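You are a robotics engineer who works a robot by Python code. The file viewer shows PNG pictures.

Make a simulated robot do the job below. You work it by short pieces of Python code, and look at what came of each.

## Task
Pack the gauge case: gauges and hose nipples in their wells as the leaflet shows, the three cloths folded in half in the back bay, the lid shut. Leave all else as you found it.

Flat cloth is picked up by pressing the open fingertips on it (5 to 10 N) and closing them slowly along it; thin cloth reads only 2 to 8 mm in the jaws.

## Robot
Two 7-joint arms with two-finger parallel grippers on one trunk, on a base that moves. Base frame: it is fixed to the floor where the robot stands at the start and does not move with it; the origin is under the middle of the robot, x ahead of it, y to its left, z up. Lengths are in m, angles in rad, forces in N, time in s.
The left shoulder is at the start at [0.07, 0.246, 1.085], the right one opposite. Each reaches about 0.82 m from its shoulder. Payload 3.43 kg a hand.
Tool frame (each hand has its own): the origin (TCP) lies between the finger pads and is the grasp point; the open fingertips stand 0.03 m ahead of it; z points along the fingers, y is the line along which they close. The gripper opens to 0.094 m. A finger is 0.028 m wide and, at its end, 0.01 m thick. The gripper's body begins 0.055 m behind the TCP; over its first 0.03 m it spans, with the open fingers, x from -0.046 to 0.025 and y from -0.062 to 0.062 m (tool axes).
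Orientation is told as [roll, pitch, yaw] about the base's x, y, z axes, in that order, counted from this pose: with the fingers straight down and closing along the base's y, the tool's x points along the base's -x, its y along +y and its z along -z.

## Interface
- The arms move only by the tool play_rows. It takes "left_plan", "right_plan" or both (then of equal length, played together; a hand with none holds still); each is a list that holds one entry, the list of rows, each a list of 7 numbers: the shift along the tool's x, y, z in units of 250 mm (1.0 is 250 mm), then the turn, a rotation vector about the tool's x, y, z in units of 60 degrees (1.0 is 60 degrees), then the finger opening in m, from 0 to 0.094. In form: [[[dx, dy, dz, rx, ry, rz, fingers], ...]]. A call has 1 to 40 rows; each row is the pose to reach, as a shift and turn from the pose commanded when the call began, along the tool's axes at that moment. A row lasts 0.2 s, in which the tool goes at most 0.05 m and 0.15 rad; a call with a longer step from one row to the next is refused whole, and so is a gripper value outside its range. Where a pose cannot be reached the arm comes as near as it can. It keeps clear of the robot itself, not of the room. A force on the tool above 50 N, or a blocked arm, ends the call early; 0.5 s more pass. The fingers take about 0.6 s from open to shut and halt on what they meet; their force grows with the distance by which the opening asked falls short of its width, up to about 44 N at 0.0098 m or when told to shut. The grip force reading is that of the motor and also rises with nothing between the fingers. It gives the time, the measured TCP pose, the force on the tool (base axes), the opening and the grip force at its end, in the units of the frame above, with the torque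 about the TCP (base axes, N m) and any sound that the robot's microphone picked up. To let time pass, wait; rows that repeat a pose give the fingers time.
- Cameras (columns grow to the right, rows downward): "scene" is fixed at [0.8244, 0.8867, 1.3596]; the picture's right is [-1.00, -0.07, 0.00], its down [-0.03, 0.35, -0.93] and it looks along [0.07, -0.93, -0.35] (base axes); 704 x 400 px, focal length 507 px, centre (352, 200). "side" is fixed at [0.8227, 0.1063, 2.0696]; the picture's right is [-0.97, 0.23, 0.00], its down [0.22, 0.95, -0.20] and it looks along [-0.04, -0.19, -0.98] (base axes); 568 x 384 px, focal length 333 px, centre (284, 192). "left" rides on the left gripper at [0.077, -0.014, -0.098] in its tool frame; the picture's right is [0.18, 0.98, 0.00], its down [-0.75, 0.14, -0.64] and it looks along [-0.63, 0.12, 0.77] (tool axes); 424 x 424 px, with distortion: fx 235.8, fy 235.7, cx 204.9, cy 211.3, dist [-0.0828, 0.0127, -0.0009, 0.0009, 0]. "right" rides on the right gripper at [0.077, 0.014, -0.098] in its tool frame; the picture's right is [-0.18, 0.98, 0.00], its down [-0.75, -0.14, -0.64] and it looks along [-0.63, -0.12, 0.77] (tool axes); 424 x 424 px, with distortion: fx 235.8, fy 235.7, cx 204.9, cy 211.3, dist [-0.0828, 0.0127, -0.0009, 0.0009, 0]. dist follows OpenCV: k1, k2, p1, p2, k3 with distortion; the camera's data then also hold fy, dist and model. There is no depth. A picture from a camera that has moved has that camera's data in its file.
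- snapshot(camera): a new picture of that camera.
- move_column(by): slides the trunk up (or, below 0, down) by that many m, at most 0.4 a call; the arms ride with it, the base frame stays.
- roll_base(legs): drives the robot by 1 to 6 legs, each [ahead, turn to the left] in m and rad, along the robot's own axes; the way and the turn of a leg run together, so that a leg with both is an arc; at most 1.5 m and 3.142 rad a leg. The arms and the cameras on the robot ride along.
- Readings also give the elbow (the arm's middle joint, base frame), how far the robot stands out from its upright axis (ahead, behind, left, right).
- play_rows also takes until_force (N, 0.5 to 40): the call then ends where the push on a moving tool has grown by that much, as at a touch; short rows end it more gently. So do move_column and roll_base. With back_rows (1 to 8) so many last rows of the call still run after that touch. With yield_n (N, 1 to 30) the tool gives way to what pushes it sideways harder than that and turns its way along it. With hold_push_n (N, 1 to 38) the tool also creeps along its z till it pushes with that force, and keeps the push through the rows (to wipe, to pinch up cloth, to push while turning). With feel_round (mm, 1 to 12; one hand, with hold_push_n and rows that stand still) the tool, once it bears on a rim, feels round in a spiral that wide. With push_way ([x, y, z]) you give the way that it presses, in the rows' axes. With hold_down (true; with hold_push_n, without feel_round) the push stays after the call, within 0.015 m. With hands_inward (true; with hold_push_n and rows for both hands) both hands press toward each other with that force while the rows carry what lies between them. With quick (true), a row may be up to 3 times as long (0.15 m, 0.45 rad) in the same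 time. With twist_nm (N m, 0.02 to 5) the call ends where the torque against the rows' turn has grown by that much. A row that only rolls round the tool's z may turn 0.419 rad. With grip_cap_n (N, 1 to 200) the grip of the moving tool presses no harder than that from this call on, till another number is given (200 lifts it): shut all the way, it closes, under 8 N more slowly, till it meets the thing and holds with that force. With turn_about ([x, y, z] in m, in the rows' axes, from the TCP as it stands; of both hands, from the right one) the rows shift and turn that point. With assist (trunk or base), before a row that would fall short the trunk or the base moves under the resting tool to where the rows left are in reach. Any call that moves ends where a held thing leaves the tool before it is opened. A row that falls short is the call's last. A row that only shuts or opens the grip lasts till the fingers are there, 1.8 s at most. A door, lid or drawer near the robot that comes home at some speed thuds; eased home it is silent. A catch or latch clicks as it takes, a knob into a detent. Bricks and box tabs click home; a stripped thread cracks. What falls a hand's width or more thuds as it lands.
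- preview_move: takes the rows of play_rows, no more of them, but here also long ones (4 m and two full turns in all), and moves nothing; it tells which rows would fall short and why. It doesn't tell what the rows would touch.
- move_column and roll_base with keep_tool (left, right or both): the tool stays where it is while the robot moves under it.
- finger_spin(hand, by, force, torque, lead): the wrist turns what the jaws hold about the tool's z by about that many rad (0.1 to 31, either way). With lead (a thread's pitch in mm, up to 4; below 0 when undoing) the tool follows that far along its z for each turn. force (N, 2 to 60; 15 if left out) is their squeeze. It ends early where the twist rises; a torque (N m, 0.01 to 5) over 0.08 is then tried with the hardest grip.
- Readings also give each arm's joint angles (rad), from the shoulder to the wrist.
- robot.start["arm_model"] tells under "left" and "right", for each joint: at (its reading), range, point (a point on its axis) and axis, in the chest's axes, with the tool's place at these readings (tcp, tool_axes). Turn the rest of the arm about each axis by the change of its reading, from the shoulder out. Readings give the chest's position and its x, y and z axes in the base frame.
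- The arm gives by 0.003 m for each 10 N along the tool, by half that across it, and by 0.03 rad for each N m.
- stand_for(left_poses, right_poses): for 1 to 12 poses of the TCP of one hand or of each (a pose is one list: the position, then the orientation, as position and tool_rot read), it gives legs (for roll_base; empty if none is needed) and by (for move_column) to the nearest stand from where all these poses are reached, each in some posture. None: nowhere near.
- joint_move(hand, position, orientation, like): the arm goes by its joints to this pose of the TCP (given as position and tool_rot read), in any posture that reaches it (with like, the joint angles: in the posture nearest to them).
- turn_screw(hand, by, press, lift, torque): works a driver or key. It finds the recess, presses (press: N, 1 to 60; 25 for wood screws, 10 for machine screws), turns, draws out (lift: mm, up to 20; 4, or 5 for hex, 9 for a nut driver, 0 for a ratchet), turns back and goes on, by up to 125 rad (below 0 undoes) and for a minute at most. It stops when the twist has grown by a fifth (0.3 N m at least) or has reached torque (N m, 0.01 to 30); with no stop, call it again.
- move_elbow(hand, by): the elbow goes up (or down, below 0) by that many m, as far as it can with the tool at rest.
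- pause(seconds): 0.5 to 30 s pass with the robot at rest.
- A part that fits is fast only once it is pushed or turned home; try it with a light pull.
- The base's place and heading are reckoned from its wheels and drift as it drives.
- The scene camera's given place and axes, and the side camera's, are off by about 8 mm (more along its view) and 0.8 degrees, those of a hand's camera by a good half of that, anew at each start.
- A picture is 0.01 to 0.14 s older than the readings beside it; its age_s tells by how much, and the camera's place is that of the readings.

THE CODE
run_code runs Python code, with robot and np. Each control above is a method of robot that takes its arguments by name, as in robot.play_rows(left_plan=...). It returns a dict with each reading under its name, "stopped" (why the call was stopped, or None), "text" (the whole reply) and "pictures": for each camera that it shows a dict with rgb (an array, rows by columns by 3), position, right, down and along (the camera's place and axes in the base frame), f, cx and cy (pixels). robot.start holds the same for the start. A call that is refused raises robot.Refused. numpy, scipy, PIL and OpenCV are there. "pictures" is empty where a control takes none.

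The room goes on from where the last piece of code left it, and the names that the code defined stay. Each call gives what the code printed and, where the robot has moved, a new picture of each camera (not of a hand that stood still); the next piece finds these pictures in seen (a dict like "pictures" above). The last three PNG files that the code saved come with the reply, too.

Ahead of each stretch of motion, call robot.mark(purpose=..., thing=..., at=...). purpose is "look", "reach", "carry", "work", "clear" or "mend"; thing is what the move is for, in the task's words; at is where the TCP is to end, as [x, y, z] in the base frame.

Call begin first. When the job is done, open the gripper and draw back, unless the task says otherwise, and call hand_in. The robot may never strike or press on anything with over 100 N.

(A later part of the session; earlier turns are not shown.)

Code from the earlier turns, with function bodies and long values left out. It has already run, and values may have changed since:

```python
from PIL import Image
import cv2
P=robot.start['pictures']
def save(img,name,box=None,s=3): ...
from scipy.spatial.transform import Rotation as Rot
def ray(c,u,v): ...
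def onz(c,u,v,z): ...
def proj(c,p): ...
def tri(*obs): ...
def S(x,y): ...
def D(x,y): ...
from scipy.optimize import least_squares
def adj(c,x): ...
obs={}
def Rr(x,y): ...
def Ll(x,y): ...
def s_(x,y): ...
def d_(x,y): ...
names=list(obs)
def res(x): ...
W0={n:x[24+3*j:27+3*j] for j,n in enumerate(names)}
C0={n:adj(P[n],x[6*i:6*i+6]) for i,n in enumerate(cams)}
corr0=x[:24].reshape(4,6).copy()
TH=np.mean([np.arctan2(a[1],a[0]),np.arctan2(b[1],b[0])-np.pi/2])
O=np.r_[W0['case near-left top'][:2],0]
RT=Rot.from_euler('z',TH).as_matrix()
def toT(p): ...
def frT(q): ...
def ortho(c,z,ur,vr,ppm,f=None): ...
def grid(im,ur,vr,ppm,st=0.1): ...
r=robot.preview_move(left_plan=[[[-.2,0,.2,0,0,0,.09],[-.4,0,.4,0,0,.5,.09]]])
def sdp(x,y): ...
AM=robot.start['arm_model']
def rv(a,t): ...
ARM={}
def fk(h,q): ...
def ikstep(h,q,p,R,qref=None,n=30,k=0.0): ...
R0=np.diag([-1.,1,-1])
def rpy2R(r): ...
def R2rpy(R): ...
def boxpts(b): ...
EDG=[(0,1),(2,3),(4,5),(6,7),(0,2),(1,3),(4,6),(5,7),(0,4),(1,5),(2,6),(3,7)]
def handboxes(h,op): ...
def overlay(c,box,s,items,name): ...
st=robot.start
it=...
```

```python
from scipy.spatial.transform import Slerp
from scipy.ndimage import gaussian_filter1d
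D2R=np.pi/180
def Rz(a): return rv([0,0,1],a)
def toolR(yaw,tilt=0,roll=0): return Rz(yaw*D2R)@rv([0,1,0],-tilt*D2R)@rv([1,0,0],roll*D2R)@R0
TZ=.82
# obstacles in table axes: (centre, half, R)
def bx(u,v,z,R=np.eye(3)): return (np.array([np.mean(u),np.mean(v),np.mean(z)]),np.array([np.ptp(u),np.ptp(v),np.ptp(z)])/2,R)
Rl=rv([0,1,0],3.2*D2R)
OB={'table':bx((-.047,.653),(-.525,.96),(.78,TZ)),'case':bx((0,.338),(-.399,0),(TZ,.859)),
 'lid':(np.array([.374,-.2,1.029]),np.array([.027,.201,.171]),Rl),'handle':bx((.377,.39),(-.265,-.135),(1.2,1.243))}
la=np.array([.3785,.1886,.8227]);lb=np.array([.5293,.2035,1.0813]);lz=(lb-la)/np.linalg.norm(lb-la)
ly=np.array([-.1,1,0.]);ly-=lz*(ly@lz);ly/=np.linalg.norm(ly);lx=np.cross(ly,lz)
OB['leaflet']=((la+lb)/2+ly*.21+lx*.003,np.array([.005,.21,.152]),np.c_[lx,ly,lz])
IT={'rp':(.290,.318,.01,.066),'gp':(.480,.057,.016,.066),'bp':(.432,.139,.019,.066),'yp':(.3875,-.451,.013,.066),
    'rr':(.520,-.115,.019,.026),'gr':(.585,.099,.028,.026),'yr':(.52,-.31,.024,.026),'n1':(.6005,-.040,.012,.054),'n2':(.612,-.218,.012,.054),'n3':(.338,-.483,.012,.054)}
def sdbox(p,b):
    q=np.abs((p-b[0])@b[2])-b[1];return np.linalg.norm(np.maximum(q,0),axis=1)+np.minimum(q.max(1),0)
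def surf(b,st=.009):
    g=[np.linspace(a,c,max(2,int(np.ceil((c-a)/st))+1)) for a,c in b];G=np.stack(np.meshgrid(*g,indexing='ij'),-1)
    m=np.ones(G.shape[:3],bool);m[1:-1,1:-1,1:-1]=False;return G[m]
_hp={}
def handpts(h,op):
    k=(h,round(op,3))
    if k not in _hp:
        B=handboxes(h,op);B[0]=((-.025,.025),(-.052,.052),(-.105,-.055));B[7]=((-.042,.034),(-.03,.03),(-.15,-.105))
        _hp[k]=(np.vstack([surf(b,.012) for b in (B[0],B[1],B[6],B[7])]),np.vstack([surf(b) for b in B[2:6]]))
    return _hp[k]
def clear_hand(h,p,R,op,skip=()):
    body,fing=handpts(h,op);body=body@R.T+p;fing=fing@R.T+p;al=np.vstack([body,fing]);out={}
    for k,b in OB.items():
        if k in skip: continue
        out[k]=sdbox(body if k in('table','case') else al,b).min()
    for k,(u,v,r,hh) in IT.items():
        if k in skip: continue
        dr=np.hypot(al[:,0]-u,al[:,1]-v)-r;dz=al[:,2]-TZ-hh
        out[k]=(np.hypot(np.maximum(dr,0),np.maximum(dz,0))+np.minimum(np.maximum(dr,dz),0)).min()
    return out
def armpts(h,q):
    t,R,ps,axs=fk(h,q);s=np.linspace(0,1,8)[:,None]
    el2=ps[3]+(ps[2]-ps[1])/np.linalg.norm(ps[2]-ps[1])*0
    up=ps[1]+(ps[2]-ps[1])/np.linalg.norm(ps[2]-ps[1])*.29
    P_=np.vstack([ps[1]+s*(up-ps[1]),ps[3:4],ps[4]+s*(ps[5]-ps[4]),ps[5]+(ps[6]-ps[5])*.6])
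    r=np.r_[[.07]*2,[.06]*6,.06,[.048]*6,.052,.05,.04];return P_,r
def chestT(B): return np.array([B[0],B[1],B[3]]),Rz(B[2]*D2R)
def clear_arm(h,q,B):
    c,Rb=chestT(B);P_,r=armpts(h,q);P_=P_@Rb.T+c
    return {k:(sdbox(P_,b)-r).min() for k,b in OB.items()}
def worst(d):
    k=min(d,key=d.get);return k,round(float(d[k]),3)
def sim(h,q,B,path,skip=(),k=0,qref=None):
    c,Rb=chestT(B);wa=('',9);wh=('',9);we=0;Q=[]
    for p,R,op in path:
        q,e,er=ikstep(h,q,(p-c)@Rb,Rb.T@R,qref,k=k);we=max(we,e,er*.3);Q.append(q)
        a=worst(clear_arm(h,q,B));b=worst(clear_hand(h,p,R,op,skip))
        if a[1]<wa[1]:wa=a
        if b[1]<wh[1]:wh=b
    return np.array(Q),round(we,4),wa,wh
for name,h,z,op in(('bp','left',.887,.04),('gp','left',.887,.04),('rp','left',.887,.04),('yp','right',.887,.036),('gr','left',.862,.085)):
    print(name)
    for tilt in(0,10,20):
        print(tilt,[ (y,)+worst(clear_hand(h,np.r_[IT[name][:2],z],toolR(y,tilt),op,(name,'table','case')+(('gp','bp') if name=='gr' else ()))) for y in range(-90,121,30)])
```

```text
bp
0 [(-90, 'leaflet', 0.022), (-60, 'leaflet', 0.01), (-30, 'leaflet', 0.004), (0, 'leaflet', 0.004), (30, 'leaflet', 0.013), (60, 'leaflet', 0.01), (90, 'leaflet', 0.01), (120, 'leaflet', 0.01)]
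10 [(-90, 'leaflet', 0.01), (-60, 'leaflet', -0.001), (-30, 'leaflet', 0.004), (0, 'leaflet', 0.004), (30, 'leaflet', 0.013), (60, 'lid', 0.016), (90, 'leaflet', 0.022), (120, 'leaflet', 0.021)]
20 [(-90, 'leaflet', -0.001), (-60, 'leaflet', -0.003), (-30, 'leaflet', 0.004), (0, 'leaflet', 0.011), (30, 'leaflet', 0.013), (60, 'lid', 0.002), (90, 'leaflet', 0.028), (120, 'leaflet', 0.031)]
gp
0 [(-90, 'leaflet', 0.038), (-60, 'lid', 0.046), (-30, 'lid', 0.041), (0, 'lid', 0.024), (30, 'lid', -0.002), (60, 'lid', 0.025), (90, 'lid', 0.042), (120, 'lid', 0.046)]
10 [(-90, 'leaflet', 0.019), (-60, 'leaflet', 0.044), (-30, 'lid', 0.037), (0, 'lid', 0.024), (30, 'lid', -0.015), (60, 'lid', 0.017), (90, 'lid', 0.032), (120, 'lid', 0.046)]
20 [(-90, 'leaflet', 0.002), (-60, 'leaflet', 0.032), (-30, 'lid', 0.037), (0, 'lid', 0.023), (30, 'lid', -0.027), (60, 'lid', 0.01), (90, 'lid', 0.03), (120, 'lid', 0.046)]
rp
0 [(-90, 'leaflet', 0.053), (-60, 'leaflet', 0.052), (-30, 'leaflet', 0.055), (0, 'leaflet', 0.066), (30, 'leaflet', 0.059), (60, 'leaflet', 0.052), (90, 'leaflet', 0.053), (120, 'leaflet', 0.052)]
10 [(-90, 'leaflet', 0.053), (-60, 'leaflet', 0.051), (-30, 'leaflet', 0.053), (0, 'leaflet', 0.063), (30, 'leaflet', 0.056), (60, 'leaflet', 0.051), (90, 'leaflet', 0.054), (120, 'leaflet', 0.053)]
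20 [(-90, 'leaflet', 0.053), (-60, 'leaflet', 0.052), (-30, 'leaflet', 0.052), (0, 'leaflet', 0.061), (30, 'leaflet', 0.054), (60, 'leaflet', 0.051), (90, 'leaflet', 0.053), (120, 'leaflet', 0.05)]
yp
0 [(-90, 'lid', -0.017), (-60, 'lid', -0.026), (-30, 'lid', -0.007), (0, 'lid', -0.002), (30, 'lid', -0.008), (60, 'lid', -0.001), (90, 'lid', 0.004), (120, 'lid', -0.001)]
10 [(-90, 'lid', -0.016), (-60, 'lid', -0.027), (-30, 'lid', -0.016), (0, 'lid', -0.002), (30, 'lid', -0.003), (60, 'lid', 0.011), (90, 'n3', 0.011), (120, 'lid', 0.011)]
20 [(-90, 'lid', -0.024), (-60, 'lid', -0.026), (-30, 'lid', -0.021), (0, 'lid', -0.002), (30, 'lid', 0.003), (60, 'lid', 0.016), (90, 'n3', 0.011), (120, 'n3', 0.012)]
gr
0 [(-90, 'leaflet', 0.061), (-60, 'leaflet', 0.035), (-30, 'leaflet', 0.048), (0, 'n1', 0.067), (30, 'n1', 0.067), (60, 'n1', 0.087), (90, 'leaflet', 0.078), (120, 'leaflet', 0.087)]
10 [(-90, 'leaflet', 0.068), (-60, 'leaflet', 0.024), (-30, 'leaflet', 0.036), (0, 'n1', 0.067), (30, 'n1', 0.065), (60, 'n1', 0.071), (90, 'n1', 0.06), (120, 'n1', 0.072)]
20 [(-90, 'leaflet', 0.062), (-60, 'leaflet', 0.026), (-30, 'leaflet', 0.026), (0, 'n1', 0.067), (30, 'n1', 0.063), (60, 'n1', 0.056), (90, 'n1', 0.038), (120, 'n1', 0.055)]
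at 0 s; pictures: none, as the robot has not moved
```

```python
class G: pass
g=G();g.O=O.copy();g.TH=TH;g.st=robot.start;g.log=[];g.pics=[]
def T2W(q): return np.array(q,float)@Rz(g.TH).T+g.O
def W2T(p): return (np.array(p,float)-g.O)@Rz(g.TH)
def R2par(R):
    y,p,r=Rot.from_matrix(R@R0.T).as_euler('ZYX');return np.array([y,-p,r])/D2R
def meas(h,s=None):
    s=s or g.st;return np.array(s[h+'_position'],float),rpy2R(s[h+'_tool_rot'])
g.cmd={h:meas(h) for h in ARM};g.op={h:.094 for h in ARM}
def cur(h):
    p,R=g.cmd[h];return np.r_[W2T(p),R2par(Rz(-g.TH)@R),g.op[h]]
def mcur(h):
    p,R=meas(h);return np.r_[W2T(p),R2par(Rz(-g.TH)@R),g.st[h+'_opening']]
def baseT(s=None):
    s=s or g.st;c=W2T(s['chest position']);a=np.array(s['chest axes'])[0]
    return np.array([c[0],c[1],(np.arctan2(a[1],a[0])-g.TH)/D2R,c[2]])
def fill(s0,wps):
    W=[np.array(s0,float)]
    for w in wps:
        w=list(w)+[None]*(7-len(w));W.append(np.array([W[-1][i] if w[i] is None else w[i] for i in range(7)],float))
    return np.array(W)
def ulen(W):
    d=np.diff(W,axis=0);return np.maximum(np.maximum(np.linalg.norm(d[:,:3],axis=1)/.05,np.linalg.norm(d[:,3:6],axis=1)*D2R/.15),1e-3)
def dense(Ws,rnd):
    L=np.max([ulen(W) for W in Ws],axis=0);s=np.r_[0,np.cumsum(L)];n=600;ss=np.linspace(0,s[-1],n);out=[]
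    for W in Ws:
        X=np.stack([np.interp(ss,s,W[:,i]) for i in range(7)],1)
        if len(W)>2 and rnd>0:
            sig=min(rnd/.05/(s[-1]/n),n/6);Xp=np.vstack([2*X[0]-X[:0:-1],X,2*X[-1]-X[-2::-1]])
            X[:,:6]=gaussian_filter1d(Xp[:,:6],sig,axis=0)[n-1:2*n-1]
        out.append(X)
    return out
def timed(Xs,speed,ease=2.0,nmin=2):
    L=np.max([np.maximum(np.linalg.norm(np.diff(X[:,:3],axis=0),axis=1)/.05,np.linalg.norm(np.diff(X[:,3:6],axis=0),axis=1)*D2R/.15) for X in Xs],axis=0)+1e-7
    s=np.r_[0,np.cumsum(L)]
    for n in range(nmin,200):
        k=np.arange(n)+.5;v=np.minimum(1,np.minimum(k,n-k)/ease);
        if v.sum()*speed>=s[-1]: break
    t=np.cumsum(v)/v.sum()*s[-1]
    return [np.stack([np.interp(t,s,X[:,i]) for i in range(7)],1) for X in Xs]
def plan(d,speed=.85,rnd=.025,start=None,ease=2.0,nmin=2):
    hs=list(d);Ws=[fill((start or {}).get(h,cur(h)),d[h]) for h in hs]
    if len(set(len(W) for W in Ws))==1: Xs=dense(Ws,rnd)
    else: Xs=[dense([W],rnd)[0] for W in Ws]
    return dict(zip(hs,timed(Xs,speed,ease,nmin)))
def poses(X): return [(x[:3],toolR(*x[3:6]),x[6]) for x in X]
def rows(h,X,ref=None):
    p0,Rr=ref or g.cmd[h];out=[]
    for p,R,op in poses(X):
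        out.append([float(a) for a in np.r_[(T2W(p)-p0)@Rr/.25,Rot.from_matrix(Rr.T@Rz(g.TH)@R).as_rotvec()/(np.pi/3),np.clip(op,0,.094)]])
    return out
def check(pl,skip=(),B=None,q0=None):
    for h,X in pl.items():
        Q,e,wa,wh=sim(h,(q0 or {}).get(h,np.array(g.st[h+'_joint angles'])),baseT() if B is None else B,poses(X),skip)
        print(' ',h,len(X),'rows; ik err',e,'arm',wa,'hand',wh,'q',Q[-1].round(2))
    return Q[-1]
def preview(pl):
    return robot.preview_move(**{h+'_plan':[rows(h,X)] for h,X in pl.items()})['text']
def report(r,hs=('left','right')):
    if r.get('stopped'): print('STOPPED:',r['stopped'])
    for h in hs:
        print(h,'at',mcur(h).round(4),'cmd-meas',(cur(h)-mcur(h))[:6].round(4),'F',(np.array(r[h+'_force'])@Rz(g.TH)).round(1),'grip',r[h+'_grasp_force'],'q',r[h+'_joint angles'])
    known=set(robot.start)
    ex={k:v for k,v in r.items() if k not in known}
    print('t',r['clock'],'base',baseT().round(4),ex if ex else '')
def play(pl,resync=False,quiet=False,**kw):
    r=robot.play_rows(**{h+'_plan':[rows(h,X)] for h,X in pl.items()},**kw)
    s0=g.st;g.st=r;g.log.append((pl,s0,{k:v for k,v in r.items() if k!='pictures'}))
    for h,X in pl.items():
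        g.cmd[h]=(T2W(X[-1,:3]),Rz(g.TH)@toolR(*X[-1,3:6]));g.op[h]=X[-1,6]
        if r['stopped'] or resync or np.linalg.norm(g.cmd[h][0]-meas(h)[0])>.006: 
            print('resync',h,(meas(h)[0]-g.cmd[h][0]).round(4));g.cmd[h]=meas(h)
    if not quiet: report(r,list(pl))
    return r
def mark(p,thing,at): robot.mark(purpose=p,thing=thing,at=[float(a) for a in T2W(at[:3])])
def drive(legs,**kw):
    s0=g.st;r=robot.roll_base(legs=[[float(a),float(b)] for a,b in legs],**kw);g.st=r
    for h in ARM:
        p0,Ra=meas(h,s0);p1,Rb=meas(h,r);p,R=g.cmd[h];g.cmd[h]=(p1+Rb@Ra.T@(p-p0),Rb@Ra.T@R)
    report(r);return r
def column(by,**kw):
    s0=g.st;r=robot.move_column(by=float(by),**kw);g.st=r
    for h in ARM:
        p0,Ra=meas(h,s0);p1,Rb=meas(h,r);p,R=g.cmd[h];g.cmd[h]=(p1+(p-p0),R)
    report(r);return r
WELL={'rp':(.1266,-.0405),'yp':(.1266,-.097),'gp':(.1266,-.1618),'bp':(.126,-.233),'n_a':(.1258,-.2877),'n_b':(.1258,-.3284),'n_c':(.1255,-.3696),
      'rr':(.052,-.0497),'yr':(.052,-.1361),'gr':(.052,-.2306),'br':(.0515,-.3328)}
def virt(B,fn):
    # run fn as if the robot stood at B (u,v,heading,z): only the table frame is shifted, nothing moves
    sO,sT=g.O.copy(),g.TH;c=np.array(g.st['chest position']);a=np.array(g.st['chest axes'])[0]
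    g.TH=np.arctan2(a[1],a[0])-B[2]*D2R;g.O=c-Rz(g.TH)@np.array([B[0],B[1],B[3]])
    try: return fn()
    finally: g.O,g.TH=sO,sT
def coarse(h,wps): return {h:fill(cur(h),wps)[1:]}
def testA():
    print(cur('left'),cur('right'))
    seq=[[.2,.2,1.05,-45,0,0],[.29,.318,.97,-90],[.29,.318,.887],[.29,.318,.95],[.127,-.04,.95],[.127,-.04,.889],[.127,-.04,.97],[.3,.13,.97],[.432,.139,.97],[.432,.139,.887],[.432,.139,.97],[.26,.12,.97],[.126,-.233,.96],[.126,-.233,.889],[.126,-.233,.97],[.26,.1,.97],[.48,.07,.97],[.48,.057,.887],[.48,.07,.97],[.26,.1,.97],[.127,-.16,.95],[.052,-.23,.95],[.052,-.23,.88]]
    print(preview(coarse('left',seq)))
    check(plan({'left':seq[1:]},rnd=.01,start={'left':fill(cur('left'),seq)[1]}),skip=tuple(IT))
    seq=[[.2,-.53,1.05,45,10,0],[.3875,-.48,.97,90,20],[.3875,-.451,.887],[.3875,-.48,.97],[.25,-.48,.97],[.127,-.097,.96],[.127,-.097,.889]]
    print(preview(coarse('right',seq)))
    check(plan({'right':seq},rnd=.01),skip=tuple(IT))
for B in([-.19,-.06,0,1.12],[-.2,-.08,-8,1.12]):
    print(B);virt(B,testA)
```

```text
[-0.19, -0.06, 0, 1.12]
[ 0.307  -0.1085  1.2049  0.     -0.      0.      0.094 ] [ 0.1891 -0.5077  1.2358  0.     -0.      0.      0.094 ]
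every row is in reach
  left 84 rows; ik err 0.381 arm ('lid', 0.028) hand ('leaflet', 0.033) q [ 2.04 -0.36  1.23  1.72 -0.81 -1.22  0.65]
right hand would fall short: row 6, 7 (row 6: the arm would meet the robot's body; short by 0.151 m and 0.0 rad; another posture of the arm reaches the last pose; with assist the robot looks for a place from which the rows are in reach)
  right 33 rows; ik err 0.0129 arm ('lid', 0.038) hand ('lid', 0.033) q [ 2.62  0.06  0.55  2.38  0.07 -0.21 -1.09]
[-0.2, -0.08, -8, 1.12]
[ 0.2854 -0.1972  1.2049 -8.     -0.      0.      0.094 ] [ 0.1131 -0.5761  1.2358 -8.     -0.      0.      0.094 ]
every row is in reach
  left 84 rows; ik err 0.4844 arm ('lid', -0.075) hand ('leaflet', 0.033) q [ 1.64 -0.01  0.8   0.09  0.34 -2.03 -0.66]
every row is in reach
  right 34 rows; ik err 0.0001 arm ('lid', 0.043) hand ('lid', 0.032) q [ 2.7  -0.28  0.61  2.18  0.9  -0.43 -1.68]
at 0 s; pictures: scene, side
```

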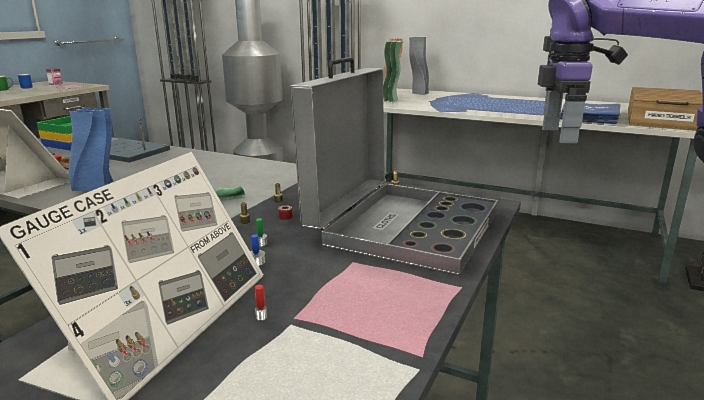

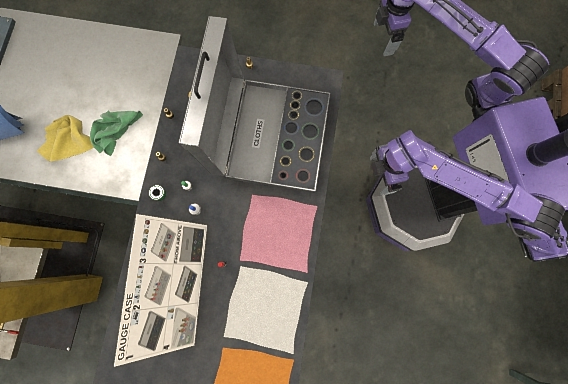

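```python
def sp1(a,u,v):
    u=u-a*(a@u);v=v-a*(a@v);return np.arctan2(a@np.cross(u,v),u@v)
def dec3(a1,a2,a3,R):
    v=R@a3;u=a3;c=a1@a2
    al=(c*(a2@u)-a1@v)/(c*c-1);be=(c*(a1@v)-a2@u)/(c*c-1);n=np.cross(a1,a2)
    g2=(1-al*al-be*be-2*al*be*c)/(n@n)
    if g2<0: return []
    out=[]
    for s in(1,-1):
        z=al*a1+be*a2+s*np.sqrt(g2)*n;t2=sp1(a2,u,z);t1=sp1(a1,z,v)
        R3=(rv(a1,t1)@rv(a2,t2)).T@R;w=np.cross(a3,a2);out.append((t1,t2,sp1(a3,w,R3@w)))
    return out
for h,A in ARM.items():
    q4=np.linspace(.2,2.51,200);A['q4']=q4
    A['d4']=np.array([np.linalg.norm(rv(A['ax'][3],a-A['q0'][3])@(A['pt'][5]-A['pt'][3])+A['pt'][3]-A['pt'][1]) for a in q4])
def wrapq(q,rng):
    m=rng.mean(1);return (q-m+np.pi)%(2*np.pi)-np.pi+m
def swivel(h,q):
    t,R,ps,axs=fk(h,q);d=ps[5]-ps[1];d/=np.linalg.norm(d);return sp1(d,np.array([0,0,1.]),ps[3]-ps[1])*(-1 if h=='left' else 1)
def ik_all(h,p,R,sws,mg=.03):
    A=ARM[h];S_=A['pt'][1];Rr=R@A['R'].T;Wt=p-Rr@(A['tcp']-A['pt'][5]);d=Wt-S_;L=np.linalg.norm(d);d=d/L
    if L>A['d4'][0] or L<A['d4'][-1]: return [],L
    q4=np.interp(-L,-A['d4'],A['q4']);R4=rv(A['ax'][3],q4-A['q0'][3]);w=R4@(A['pt'][5]-A['pt'][3])+A['pt'][3]-S_;w/=np.linalg.norm(w)
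    e=A['pt'][3]-S_;e=e-w*(e@w);e/=np.linalg.norm(e);F0=np.c_[w,e,np.cross(w,e)]
    up=np.array([0,0,1.])-d*d[2];up/=np.linalg.norm(up);out=[]
    for sw in sws:
        e1=rv(d,sw*(-1 if h=='left' else 1))@up;R123=np.c_[d,e1,np.cross(d,e1)]@F0.T
        for s3 in dec3(*A['ax'][:3],R123):
            qs=wrapq(np.array(s3)+A['q0'][:3],A['rng'][:3])
            if (qs<A['rng'][:3,0]+mg).any() or (qs>A['rng'][:3,1]-mg).any(): continue
            for w3 in dec3(*A['ax'][4:],(R123@R4).T@Rr):
                qw=wrapq(np.array(w3)+A['q0'][4:],A['rng'][4:])
                if (qw<A['rng'][4:,0]+mg).any() or (qw>A['rng'][4:,1]-mg).any(): continue
                out.append((sw,np.r_[qs,q4,qw]))
    return out,L
def sim(h,q,B,path,skip=(),verbose=False):
    c,Rb=chestT(B);wa=('',9);wh=('',9);bad=0;Q=[];sw=swivel(h,q);Lm=[]
    for p,R,op in path:
        sols,L=ik_all(h,(p-c)@Rb,Rb.T@R,sw+np.linspace(-.5,.5,21));Lm.append(L)
        if sols:
            s2,q2=min(sols,key=lambda s:np.sum((s[1]-q)**2))
            if np.abs(q2-q).max()>.9: bad+=1
            sw,q=s2,q2
        else: bad+=1
        Q.append(q);a=worst(clear_arm(h,q,B));b=worst(clear_hand(h,p,R,op,skip))
        if verbose: print(p.round(3),round(L,3),round(sw,2),q.round(2),a,b,'' if sols else 'X')
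        if a[1]<wa[1]:wa=a
        if b[1]<wh[1]:wh=b
    return np.array(Q),(bad,round(min(Lm),3),round(max(Lm),3)),wa,wh
for h in ARM:
    q=ARM[h]['q0'];t,R,_,_=fk(h,q);print(swivel(h,q),ik_all(h,t,R,[swivel(h,q)]))
def scan(h,B,w,skip=tuple(IT)):
    c,Rb=chestT(B);p=np.array(w[:3]);R=toolR(*w[3:6]);sols,L=ik_all(h,(p-c)@Rb,Rb.T@R,np.arange(-.9,2.5,.3))
    return round(L,3),[(round(s,1),round(worst(clear_arm(h,q,B))[1],3)) for s,q in sols if q[5]<0]
B=[-.2,-.08,-8,1.12]
for w in([.29,.318,.887,-90,0,0],[.432,.139,.887,-90,0,0],[.48,.057,.887,-90,0,0],[.127,-.04,.889,-90,0,0],[.127,-.233,.889,-90,0,0],[.052,-.23,.88,-90,0,0]): print(w,scan('left',B,w))
for w in([.3875,-.451,.887,90,20,0],[.127,-.097,.889,90,20,0],[.127,-.097,.889,45,20,0]): print(w,scan('right',B,w))
```

```text
0.1643798558223958 ([(np.float64(0.1643798558223958), array([ 2.5883, -0.2604,  0.6514,  0.9081,  0.5243, -2.0141,  1.3404]))], np.float64(0.5870999403849398))
-0.5813504587773537 ([(np.float64(-0.5813504587773537), array([ 2.815 , -0.3044, -1.0085,  1.5961,  1.0863, -1.9759, -0.3049]))], np.float64(0.47914183703784413))
[0.29, 0.318, 0.887, -90, 0, 0] (np.float64(0.422), [(np.float64(-0.9), 0.135), (np.float64(-0.6), 0.135), (np.float64(-0.3), 0.135), (np.float64(-0.0), 0.135), (np.float64(0.3), 0.135), (np.float64(0.6), 0.135), (np.float64(0.9), 0.135), (np.float64(1.2), 0.135), (np.float64(1.5), 0.135)])
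[0.432, 0.139, 0.887, -90, 0, 0] (np.float64(0.531), [(np.float64(-0.6), 0.047), (np.float64(-0.3), 0.047), (np.float64(-0.0), 0.047), (np.float64(0.3), 0.047), (np.float64(0.6), 0.047), (np.float64(0.9), 0.047), (np.float64(1.2), 0.047), (np.float64(1.5), 0.047), (np.float64(1.8), 0.047), (np.float64(2.1), 0.047)])
[0.48, 0.057, 0.887, -90, 0, 0] (np.float64(0.586), [(np.float64(-0.6), -0.003), (np.float64(-0.3), 0.011), (np.float64(-0.0), 0.02), (np.float64(0.3), 0.028), (np.float64(0.6), 0.032), (np.float64(0.9), 0.034), (np.float64(1.2), 0.036), (np.float64(1.5), 0.037), (np.float64(1.8), 0.037), (np.float64(2.1), 0.035), (np.float64(2.4), 0.033)])
[0.127, -0.04, 0.889, -90, 0, 0] (np.float64(0.299), [(np.float64(-0.0), 0.147), (np.float64(0.3), 0.147), (np.float64(0.6), 0.147), (np.float64(0.9), 0.147), (np.float64(1.2), 0.147), (np.float64(1.5), 0.147), (np.float64(1.8), 0.147), (np.float64(2.1), 0.09)])
[0.127, -0.233, 0.889, -90, 0, 0] (np.float64(0.449), [(np.float64(0.6), 0.147), (np.float64(0.9), 0.146), (np.float64(1.2), 0.124), (np.float64(1.5), 0.115), (np.float64(1.8), 0.118), (np.float64(2.1), 0.102), (np.float64(2.4), 0.052)])
[0.052, -0.23, 0.88, -90, 0, 0] (np.float64(0.415), [(np.float64(0.6), 0.138), (np.float64(0.9), 0.138), (np.float64(1.2), 0.133), (np.float64(1.5), 0.124), (np.float64(1.8), 0.13), (np.float64(2.1), 0.086)])
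[0.3875, -0.451, 0.887, 90, 20, 0] (np.float64(0.585), [(np.float64(-0.9), 0.019), (np.float64(-0.6), 0.028), (np.float64(-0.3), 0.039), (np.float64(-0.0), 0.051), (np.float64(0.3), 0.058), (np.float64(0.6), 0.061), (np.float64(0.9), 0.064), (np.float64(1.2), 0.064), (np.float64(1.5), 0.064), (np.float64(1.8), 0.064), (np.float64(2.1), 0.064)])
[0.127, -0.097, 0.889, 90, 20, 0] (np.float64(0.343), [(np.float64(-0.0), 0.138), (np.float64(0.3), 0.138), (np.float64(0.6), 0.138), (np.float64(0.9), 0.138), (np.float64(1.2), 0.138), (np.float64(1.5), 0.138), (np.float64(1.8), 0.138), (np.float64(2.1), 0.073), (np.float64(2.4), 0.003)])
[0.127, -0.097, 0.889, 45, 20, 0] (np.float64(0.316), [(np.float64(-0.0), 0.137), (np.float64(0.3), 0.138), (np.float64(0.6), 0.138), (np.float64(0.9), 0.138), (np.float64(1.2), 0.138), (np.float64(1.5), 0.138), (np.float64(1.8), 0.137), (np.float64(2.1), 0.066), (np.float64(2.4), -0.004)])
at 0 s; pictures: none, as the robot has not moved
```

```python
def roll(B,legs,n=20):
    u,v,h=B[0],B[1],B[2]*D2R;tr=[(u,v,h/D2R)]
    for a,t in legs:
        for i in range(n):
            u+=a/n*np.cos(h+t/n/2);v+=a/n*np.sin(h+t/n/2);h+=t/n;tr.append((u,v,h/D2R))
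    return np.array(tr)
BA=[-.2,-.072,-7,1.085]
B0=baseT();dt=(BA[2]-B0[2])*D2R
s=least_squares(lambda x:roll(B0,[[x[0],0],[x[1],dt]])[-1,:2]-BA[:2],[.1,.3]);legs=[[s.x[0],0],[s.x[1],dt]];print(legs)
def pre():
    pl=plan({'left':[[.2,.12,1.07,-70,0,0,.05]],'right':[[.2,-.52,1.09,50,12,0,.05]]})
    check(pl);print(preview(pl));return pl
pl=virt(BA,pre)
mark('reach','plug gauges',[.2,.12,1.07])
virt(BA,lambda:play(pl))
r=drive(legs)
```

```text
[[np.float64(0.10725690419742864), 0], [np.float64(0.3444118521405041), np.float64(-0.5178644943527124)]]
  left 11 rows; ik err (0, np.float64(0.351), np.float64(0.58)) arm ('handle', 0.083) hand ('lid', 0.034) q [ 2.89  0.98  0.69  2.15 -0.3  -1.87  0.35]
  right 11 rows; ik err (0, np.float64(0.446), np.float64(0.477)) arm ('lid', 0.192) hand ('lid', 0.159) q [ 2.7  -0.3  -0.84  1.75  1.24 -1.67 -1.42]
every row is in reach
left at [  0.1994   0.1202   1.0698 -70.0254   0.1146  -0.       0.051 ] cmd-meas [ 0.0006 -0.0002  0.0002  0.0254 -0.1146  0.    ] F [ 0.1 -0.4  0.2] grip 0.1 q [2.704, 1.079, 0.908, 2.155, -0.307, -2.011, 0.494]
right at [ 0.1995 -0.5202  1.0897 50.1239 11.9748  0.      0.051 ] cmd-meas [ 0.0005  0.0002  0.0003 -0.1239  0.0252  0.    ] F [-0.7  0.8  0.2] grip 0.1 q [2.782, -0.216, -0.737, 1.751, 1.096, -1.588, -1.377]
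t 2.8 base [-0.2001 -0.072  -7.0057  1.0846] {"left joints allow a turn about the tool's z of": [4.189, -2.618], "right joints allow a turn about the tool's z of": [1.745, -1.745]}
left at [  0.2021   0.1085   1.0698 -71.8093   0.1146   0.       0.051 ] cmd-meas [ 0.0006 -0.0002  0.0002  0.0254 -0.1146  0.    ] F [ 0.3 -0.1  0.2] grip 0.0 q [2.7, 1.077, 0.909, 2.154, -0.307, -2.009, 0.487]
right at [ 0.1854 -0.5305  1.0905 48.5691 11.9748 -0.1146  0.051 ] cmd-meas [ 0.0006  0.0002  0.0003 -0.1238  0.0254 -0.    ] F [ 0.3  0.7 -0.4] grip 0.0 q [2.782, -0.218, -0.735, 1.751, 1.096, -1.588, -1.374]
t 6.5 base [-0.2027 -0.0722 -8.534   1.0846]
at 6 s; pictures: scene, right, left, side
```

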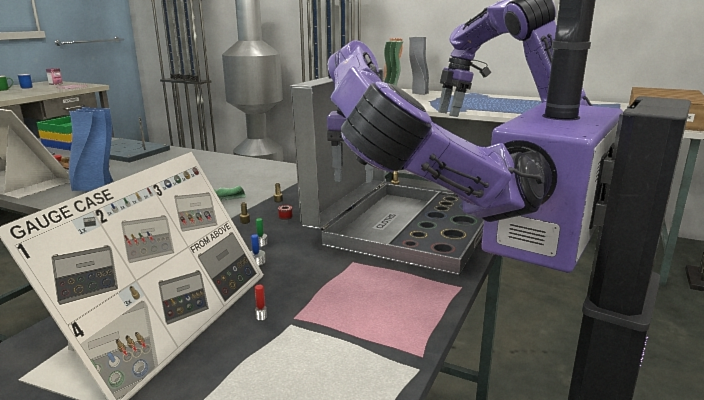

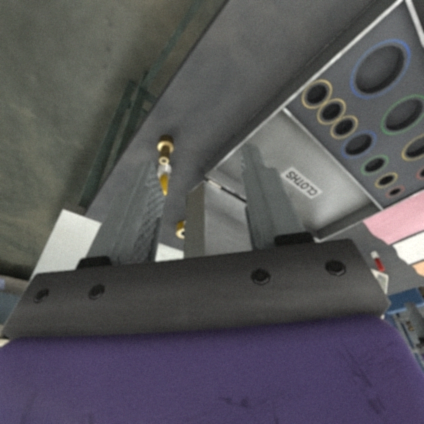

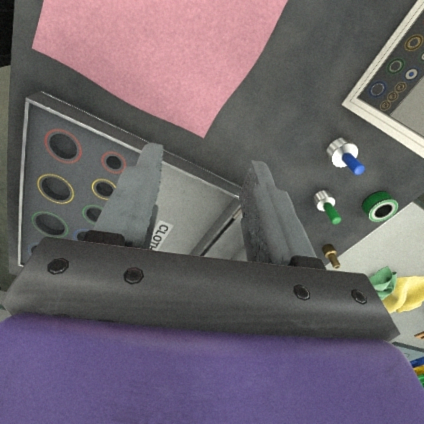

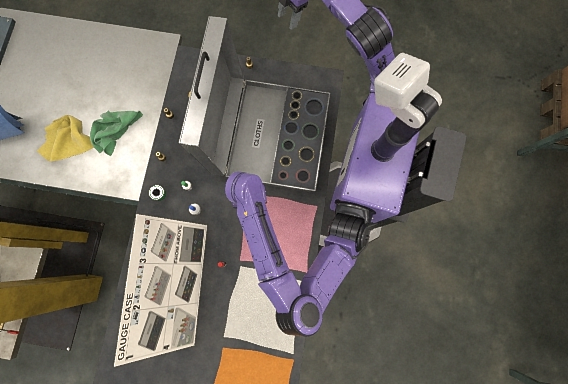

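```python
g.he={'left':np.zeros(6),'right':np.zeros(6)};g.ep=1;g.ZW=.852
def camT(h,c,tool,he=None,O_=None,TH_=None):
    he=g.he[h] if he is None else he;O_=g.O if O_ is None else O_;TH_=g.TH if TH_ is None else TH_
    p,R=tool;d=adj(c,np.r_[R@he[:3],R@he[3:]]);Rt=Rz(TH_)
    d['position']=(d['position']-O_)@Rt
    for k in('right','down','along'): d[k]=d[k]@Rt
    return d
def fixT(n,c=None):
    d=dict(C0[n]);d['position']=toT(d['position'])
    for k in('right','down','along'): d[k]=d[k]@RT
    d['rgb']=(c or seen[n])['rgb'];return d
def keep(h,c=None,s=None,ep=None):
    c=c or seen[h];s=s or g.st
    g.pics.append(dict(h=h,c=c,tool=meas(h,s),ep=g.ep if ep is None else ep,obs={},op=s[h+'_opening']));return len(g.pics)-1
g.EP={0:(O.copy(),TH),1:(O.copy(),TH)}
def cam(i):
    p=g.pics[i];return camT(p['h'],p['c'],p['tool'],None,*g.EP[p['ep']])
keep('left',P['left'],robot.start,0);keep('right',P['right'],robot.start,0);keep('left');keep('right')
idf=lambda q:q
ur=(-.02,.2);vr=(-.42,.02)
ims=[grid(ortho(cam(i),g.ZW,ur,vr,1800,idf),ur,vr,1800,.05) for i in range(4)]
Image.fromarray(np.vstack([np.hstack(ims[:2]),np.hstack(ims[2:])])).save('a.png')
save(seen['right']['rgb'],'b.png',(60,100,300,300),5)
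save(seen['left']['rgb'],'c.png',(260,0,424,300),5)
```

```text
at 6 s; pictures: a.png, b.png, c.png
```

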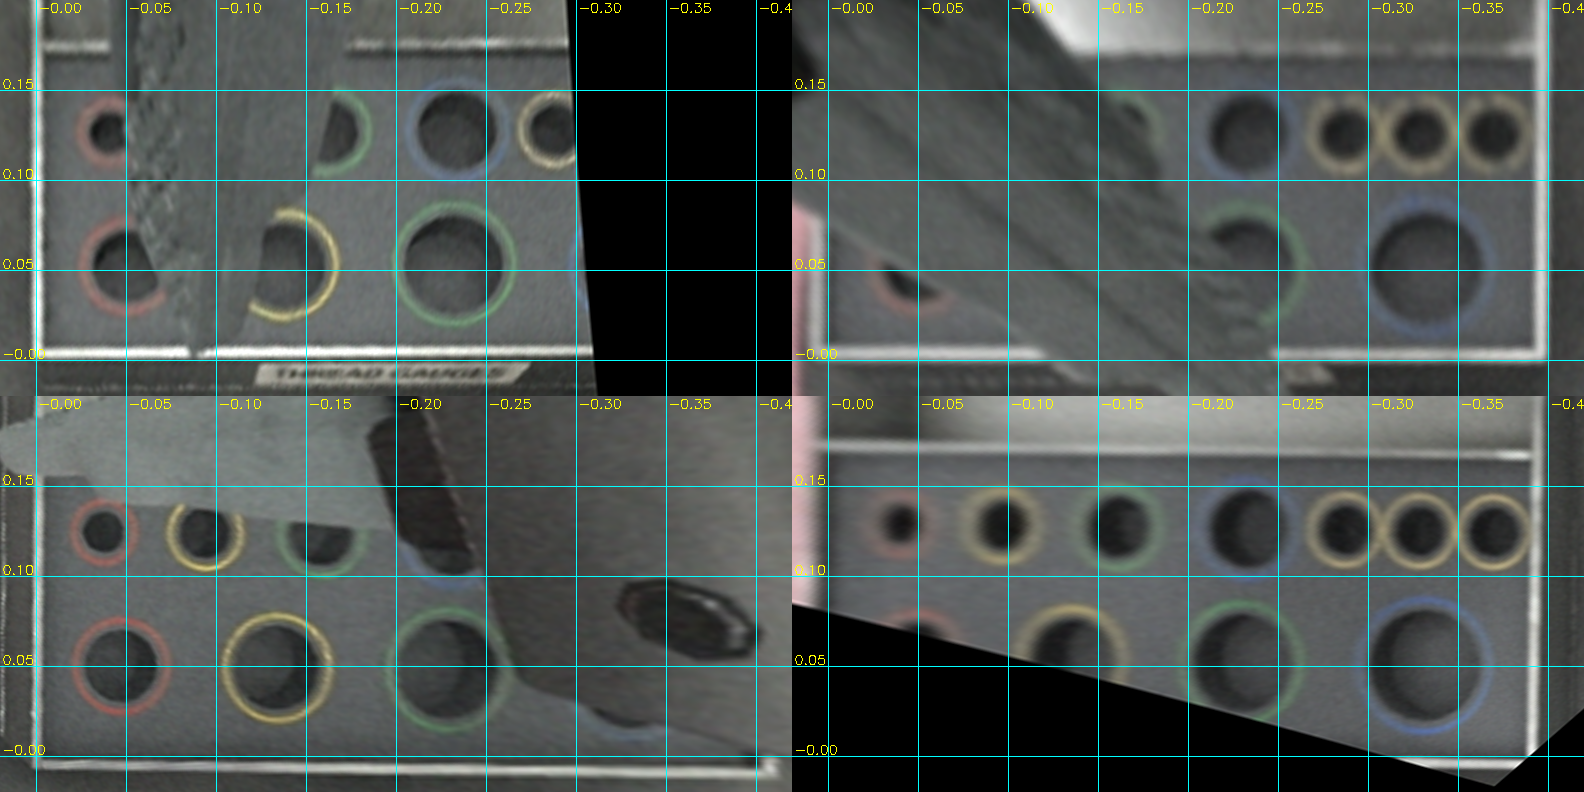

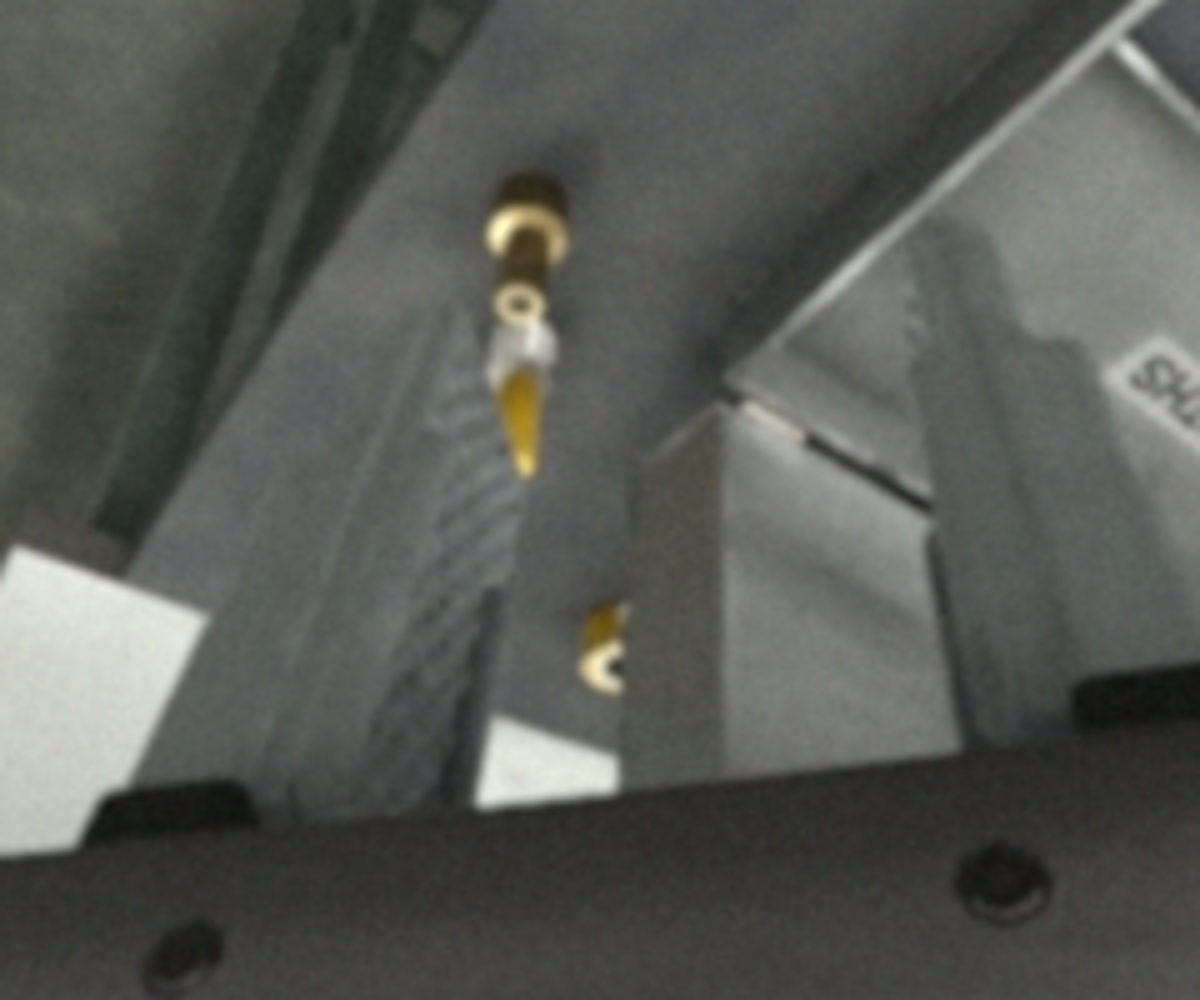

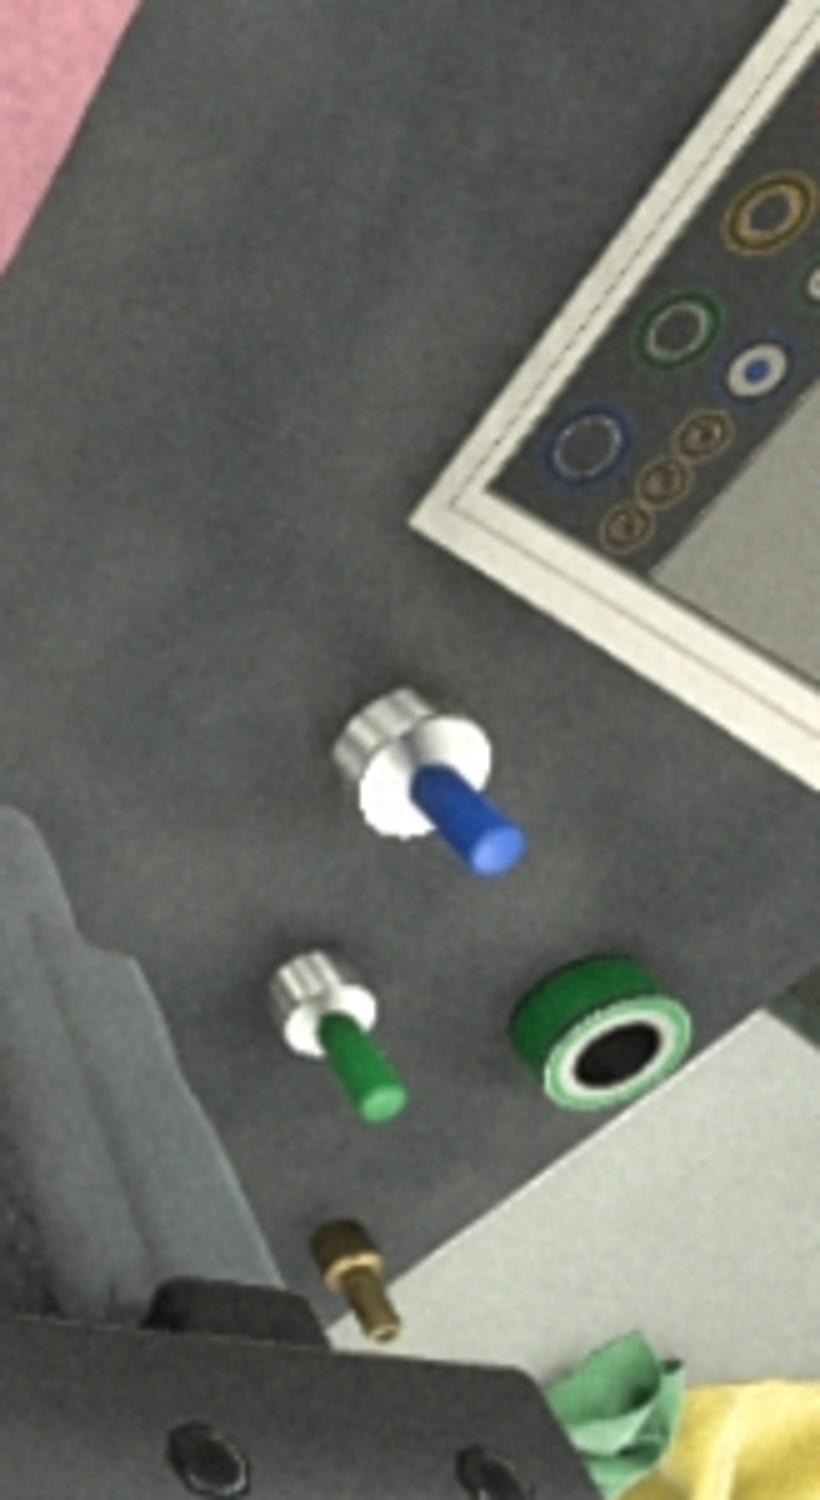

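```python
from scipy.ndimage import map_coordinates
RB={'rp':.0168,'yp':.0198,'gp':.0228,'bp':.027,'n_a':.0195,'n_b':.0195,'n_c':.0195,'rr':.0258,'yr':.0292,'gr':.033,'br':.037}
def colness(v,k):
    R_,G_,B_=v[...,0],v[...,1],v[...,2];c=k[0]
    return {'r':R_-(G_+B_)/2,'y':(R_+G_)/2-B_,'n':(R_+G_)/2-B_,'g':G_-(R_+B_)/2,'b':B_-(R_+G_)/2}[c]
def samp(c,Q):
    px=proj(c,Q.reshape(-1,3));im=c['rgb'].astype(np.float32)
    v=np.stack([map_coordinates(im[...,i],[px[:,1],px[:,0]],order=1,cval=np.nan) for i in range(3)],-1)
    v[((Q.reshape(-1,3)-c['position'])@c['along'])<.02]=np.nan
    return v.reshape(Q.shape)
def circfit(p,c0,r0,fixr=False):
    f=(lambda x:np.hypot(*(p-x[:2]).T)-r0) if fixr else (lambda x:np.hypot(*(p-x[:2]).T)-x[2])
    s=least_squares(f,np.r_[c0,r0][:2 if fixr else 3],loss='cauchy',f_scale=.0003);return s.x,f(s.x)
def wellfit(c,k,c0=None,win=.006,n=60):
    cen=np.array(c0 if c0 is not None else WELL[k],float);r0=RB[k]
    for it in range(3):
        a=np.linspace(0,2*np.pi,n,endpoint=False);rs=r0+np.linspace(-1,1,41)*(win if it==0 else .0048)
        Q=np.stack([cen[0]+np.cos(a)[:,None]*rs,cen[1]+np.sin(a)[:,None]*rs,np.full((n,41),g.ZW)],-1)
        v=colness(samp(c,Q),k);ok=np.isfinite(v).all(1);v=np.nan_to_num(v);v=gaussian_filter1d(v,1.5,axis=1)
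        lo=np.maximum(v[:,:20].min(1),v[:,21:].min(1));amp=v.max(1)-lo
        ok&=amp>max(8,.55*np.percentile(amp,85))
        if k[0]=='n': ok&=np.abs(np.sin(a))<.85
        if ok.sum()<12: return None
        w=np.maximum(v-(lo+.35*amp)[:,None],0);rr=(w*rs).sum(1)/(w.sum(1)+1e-9)
        p=np.c_[cen[0]+np.cos(a)*rr,cen[1]+np.sin(a)*rr][ok];x_,e=circfit(p,cen,r0,fixr=ok.sum()<28);cen=x_[:2]
    good=np.abs(e)<.0008
    return dict(c=cen,r=x_[2] if len(x_)>2 else r0,n=int(good.sum()),rms=float(np.sqrt(np.mean(e[good]**2))) if good.any() else 1,px=proj(c,np.c_[p[good],np.full(good.sum(),g.ZW)]))
def findwells(i,ks=None,nmin=20,off=(0,0),show=True):
    c=cam(i);g.pics[i]['arcs']={}
    for k in ks or WELL:
        f=wellfit(c,k,np.array(WELL[k])+off)
        if f and f['n']>=nmin and f['rms']<.00045:
            g.pics[i]['arcs'][k]=f['px']
            if show: print(i,k,'d(mm)',((f['c']-WELL[k])*1e3).round(1),'r',round(f['r']*1e3,1),f['n'],round(f['rms']*1e3,2))
for i in range(4): findwells(i)
```

```text
0 rp d(mm) [ 0.2 -0.9] r 16.6 40 0.28
0 gp d(mm) [1.3 0.2] r 22.8 26 0.2
0 bp d(mm) [ 2.1 -1. ] r 27.2 44 0.25
0 n_a d(mm) [ 2.7 -1.2] r 19.5 25 0.24
0 rr d(mm) [ 0.3 -1.1] r 24.8 39 0.22
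0 yr d(mm) [ 1.2 -1.3] r 28.8 36 0.12
0 gr d(mm) [ 1.6 -1.5] r 32.9 54 0.21
2 rp d(mm) [-2.   2.9] r 16.8 60 0.12
2 yp d(mm) [-2.4  2.8] r 19.7 34 0.09
2 rr d(mm) [-1.9  2.5] r 25.4 41 0.07
2 yr d(mm) [-2.8  2.1] r 28.9 40 0.15
2 gr d(mm) [-3.9  1.7] r 33.0 25 0.17
3 gp d(mm) [0.6 1.2] r 22.8 24 0.28
3 bp d(mm) [ 0.4 -0.3] r 27.0 24 0.27
3 n_a d(mm) [-0.   0.4] r 19.2 30 0.11
3 n_b d(mm) [-0.6 -0.1] r 19.3 36 0.11
3 n_c d(mm) [-0.9  0.1] r 19.3 38 0.09
3 gr d(mm) [-0.2  1.3] r 33.0 22 0.21
3 br d(mm) [-1.1  2. ] r 36.5 29 0.09
at 6 s; pictures: none, as the robot has not moved
```

```python
g.fobs={n:[(c,u-.5,v-.5) for c,u,v in obs[n] if c in('scene','side')] for n in obs}
ren={'red ring well':'rr','blue ring well':'br','red plug well':'rp','green ring well':'gr','blue plug well':'bp','n1':'n_c','n2':'n_b','n3':'n_a','green plug well':'gp','yellow plug well':'yp','yellow ring well':'yr'}
g.PT={n:toT(W0[n]) for n in names if n not in ren}
for n in g.PT:
    for c,u,v in obs[n]:
        if c in('left','right') and n!='nip3': g.pics[0 if c=='left' else 1]['obs'][n]=(u-.5,v-.5)
def addobs(i,n,x,y,box=(0,0),s=1): g.pics[i]['obs'][n]=(box[0]+x/s-.5,box[1]+y/s-.5)
addobs(2,'blue top',497,848,(260,0),5);addobs(2,'green top',382,1101,(260,0),5);addobs(2,'nip1',383,1333,(260,0),5)
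addobs(3,'nip3',520,303,(60,100),5)
g.fc=corr0[:2].copy();WK=list(WELL)
def backz(c,px,z):
    K=np.array([[c['f'],0,c['cx']],[0,c['fy'],c['cy']],[0,0,1]])
    xy=cv2.undistortPointsIter(np.array(px,float).reshape(-1,1,2),K,np.array(c['dist']),None,None,(3,30,1e-9))[:,0]
    return xy
def BA_(use=None,show=True,zobs=None):
    use=use or range(len(g.pics));eps=sorted({g.pics[i]['ep'] for i in use}-{0});pn=list(g.PT);npic=len(use)
    for i in use:
        p=g.pics[i];p['axy']={k:backz(p['c'],px[::3],0) for k,px in p.get('arcs',{}).items()}
    x0=np.r_[g.he['left'],g.he['right'],g.fc.ravel(),g.ZW,np.ravel([WELL[k] for k in WK]),[RB[k] for k in WK],np.ravel([g.PT[n] for n in pn]),np.ravel([[*g.EP[e][0][:2],g.EP[e][1]] for e in eps]),np.zeros(6*npic)]
    i1=25+33;i2=i1+3*len(pn);i3=i2+3*len(eps)
    def un(x): return {'left':x[:6],'right':x[6:12]},x[12:24].reshape(2,6),x[24],dict(zip(WK,x[25:47].reshape(-1,2))),dict(zip(WK,x[47:58])),dict(zip(pn,x[i1:i2].reshape(-1,3))),{0:g.EP[0],**{e:(np.r_[x[i2+3*j:i2+3*j+2],0],x[i2+3*j+2]) for j,e in enumerate(eps)}},x[i3:].reshape(-1,6)
    def f(x):
        he,fc,zw,we,rb,pt,ep,dp=un(x);r=[]
        for j,n in enumerate(('scene','side')):
            c=adj(P[n],fc[j]);L=[(k,u,v) for k in g.fobs for cn,u,v in g.fobs[k] if cn==n]
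            Q=frT(np.array([np.r_[we[ren[k]],zw] if k in ren else pt[k] for k,u,v in L]))
            r.append(((proj(c,Q)-[[u,v] for k,u,v in L])/.5).ravel());r.append(fc[j]/[.006,.006,.006,.009,.009,.009])
        for j,i in enumerate(use):
            p=g.pics[i];c=camT(p['h'],p['c'],p['tool'],he[p['h']]+dp[j],*ep[p['ep']]);r.append(dp[j]/[.0004,.0004,.0004,.0008,.0008,.0008])
            for k,xy in p['axy'].items():
                d=c['along']+xy[:,:1]*c['right']+xy[:,1:]*c['down'];t=(zw-c['position'][2])/d[:,2];q=c['position']+d*t[:,None]
                r.append((np.hypot(*(q[:,:2]-we[k]).T)-rb[k])/t*236/.45)
            for n,uv in p['obs'].items(): r.append((proj(c,pt[n])-uv)/.6)
            for q_,uv,sg in p.get('tobs',[]):
                cc=adj(p['c'],np.r_[p['tool'][1]@he[p['h']][:3],p['tool'][1]@he[p['h']][3:]]);r.append((proj(cc,p['tool'][0]+p['tool'][1]@q_)-uv)/sg)
        for h in he: r.append(he[h]/[.003,.003,.003,.005,.005,.005])
        r.append((x[47:58]-x0[47:58])/.002)
        for e in eps: r.append((np.r_[ep[e][0][:2],ep[e][1]]-np.r_[g.EP[e][0][:2],g.EP[e][1]])/.05)
        for n,z,sg in (zobs or getattr(g,'zobs',[])): r.append([((zw if n=='ZW' else pt[n][2])-z)/sg])
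        return np.concatenate(r)
    s=least_squares(f,x0,loss='soft_l1',x_scale=.001,max_nfev=12);he,fc,zw,we,rb,pt,ep,dp=un(s.x)
    g.he=he;g.fc=fc;g.ZW=zw;WELL.update(we);RB.update(rb);g.PT=pt;g.EP.update(ep);g.O,g.TH=g.EP[g.ep]
    for j,n in enumerate(('scene','side')): C0[n]=adj(P[n],fc[j])
    sd_=np.sqrt(np.diag(np.linalg.inv(s.jac.T@s.jac+1e-6*np.eye(len(x0)))))
    if show:
        print('rms',np.sqrt(np.mean(f(s.x)**2)).round(2),'ZW',round(zw,4),'+-',sd_[24].round(4))
        for j,h in enumerate(he): print(h,(he[h]*1e3).round(1),'+-',(sd_[6*j:6*j+6]*1e3).round(1))
        print({e:((ep[e][0]-O)[:2].round(4),round(ep[e][1]-TH,4)) for e in eps});print('max pic slack',np.abs(dp).max(0).round(4))
findwells(1,nmin=14);findwells(3,nmin=14,show=False)
import time;t0=time.time();BA_();print(time.time()-t0)
for k in WELL: print(k,np.round(WELL[k],4),round(RB[k],4))
for k in g.PT: print(k,g.PT[k])
print(baseT())
```

```text
rms 0.34 ZW 0.8515 +- 0.0027
left [-1.2  0.9  0.3 -4.6 -0.1  2.2] +- [1.8 1.6 2.2 2.6 2.7 3.5]
right [-0.6  1.2 -0.6  0.7 -0.2 -2. ] +- [2.1 2.2 2.3 3.  3.4 3.3]
{1: (array([0.0016, 0.0027]), np.float64(-0.0075))}
max pic slack [0.0002 0.0002 0.0002 0.0004 0.0001 0.002 ]
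1.0048115253448486
rp [ 0.1268 -0.0399] 0.0166
yp [ 0.127 -0.096] 0.0195
gp [ 0.1267 -0.1601] 0.0227
bp [ 0.1265 -0.2322] 0.0272
n_a [ 0.1265 -0.2869] 0.0193
n_b [ 0.1263 -0.3285] 0.0193
n_c [ 0.126  -0.3697] 0.0193
rr [ 0.0527 -0.0495] 0.0253
yr [ 0.0524 -0.1358] 0.0287
gr [ 0.0521 -0.23  ] 0.0328
br [ 0.0513 -0.3316] 0.0367
pink far-right [0.2316 0.0474 0.8191]
pink near-right [-0.0206  0.0518  0.8209]
pink far-left [0.2323 0.2962 0.8197]
white far-right [0.2255 0.3167 0.819 ]
case near-left top [-0.0001  0.0009  0.8587]
case near-right top [-0.0008 -0.3965  0.857 ]
case far-left top [0.3369 0.0007 0.8586]
case far-right [ 0.3361 -0.3957  0.8573]
red plug top [0.2904 0.3184 0.8854]
green top [0.4803 0.0566 0.8846]
blue top [0.4323 0.1397 0.8848]
nip1 [ 0.6008 -0.0393  0.8733]
nip2 [ 0.6124 -0.2174  0.8716]
nip3 [ 0.3401 -0.4841  0.8723]
lid top [0.3574 0.0002 1.1988]
lid top back [ 0.409  -0.0007  1.1978]
lid top r [ 0.3558 -0.4013  1.1988]
table nr [-0.0468 -0.5244  0.8195]
[-0.2026 -0.0768 -8.1068  1.0846]
at 6 s; pictures: none, as the robot has not moved
```

```python
for k,n in(('bp','blue top'),('gp','green top'),('rp','red plug top'),('n1','nip1'),('n2','nip2'),('n3','nip3')): IT[k]=(*g.PT[n][:2],*IT[k][2:])
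pl=plan({'left':[[.40,.132,1.0,-90,0,0,.04],[.4323,.1397,.935]]},rnd=.03)
check(pl,skip=('bp',))
mark('reach','blue plug gauge',[.4323,.1397,.887])
r=play(pl)
```

```text
left 9 rows; ik err (0, np.float64(0.358), np.float64(0.533)) arm ('leaflet', 0.067) hand ('leaflet', 0.033) q [ 1.93  0.77  1.13  1.3  -0.73 -1.76 -0.42]
left at [  0.4324   0.1389   0.934  -90.2324   0.1146  -0.1719   0.041 ] cmd-meas [-0.0001  0.0008  0.001   0.2324 -0.1146  0.1719] F [-0.   0.1  0.4] grip 0.2 q [1.993, 0.74, 1.019, 1.302, -0.679, -1.705, -0.466]
t 8.8 base [-0.202  -0.0771 -8.1117  1.084 ] {"left joints allow a turn about the tool's z of": [2.793, -4.363]}
at 9 s; pictures: scene, left, side
```

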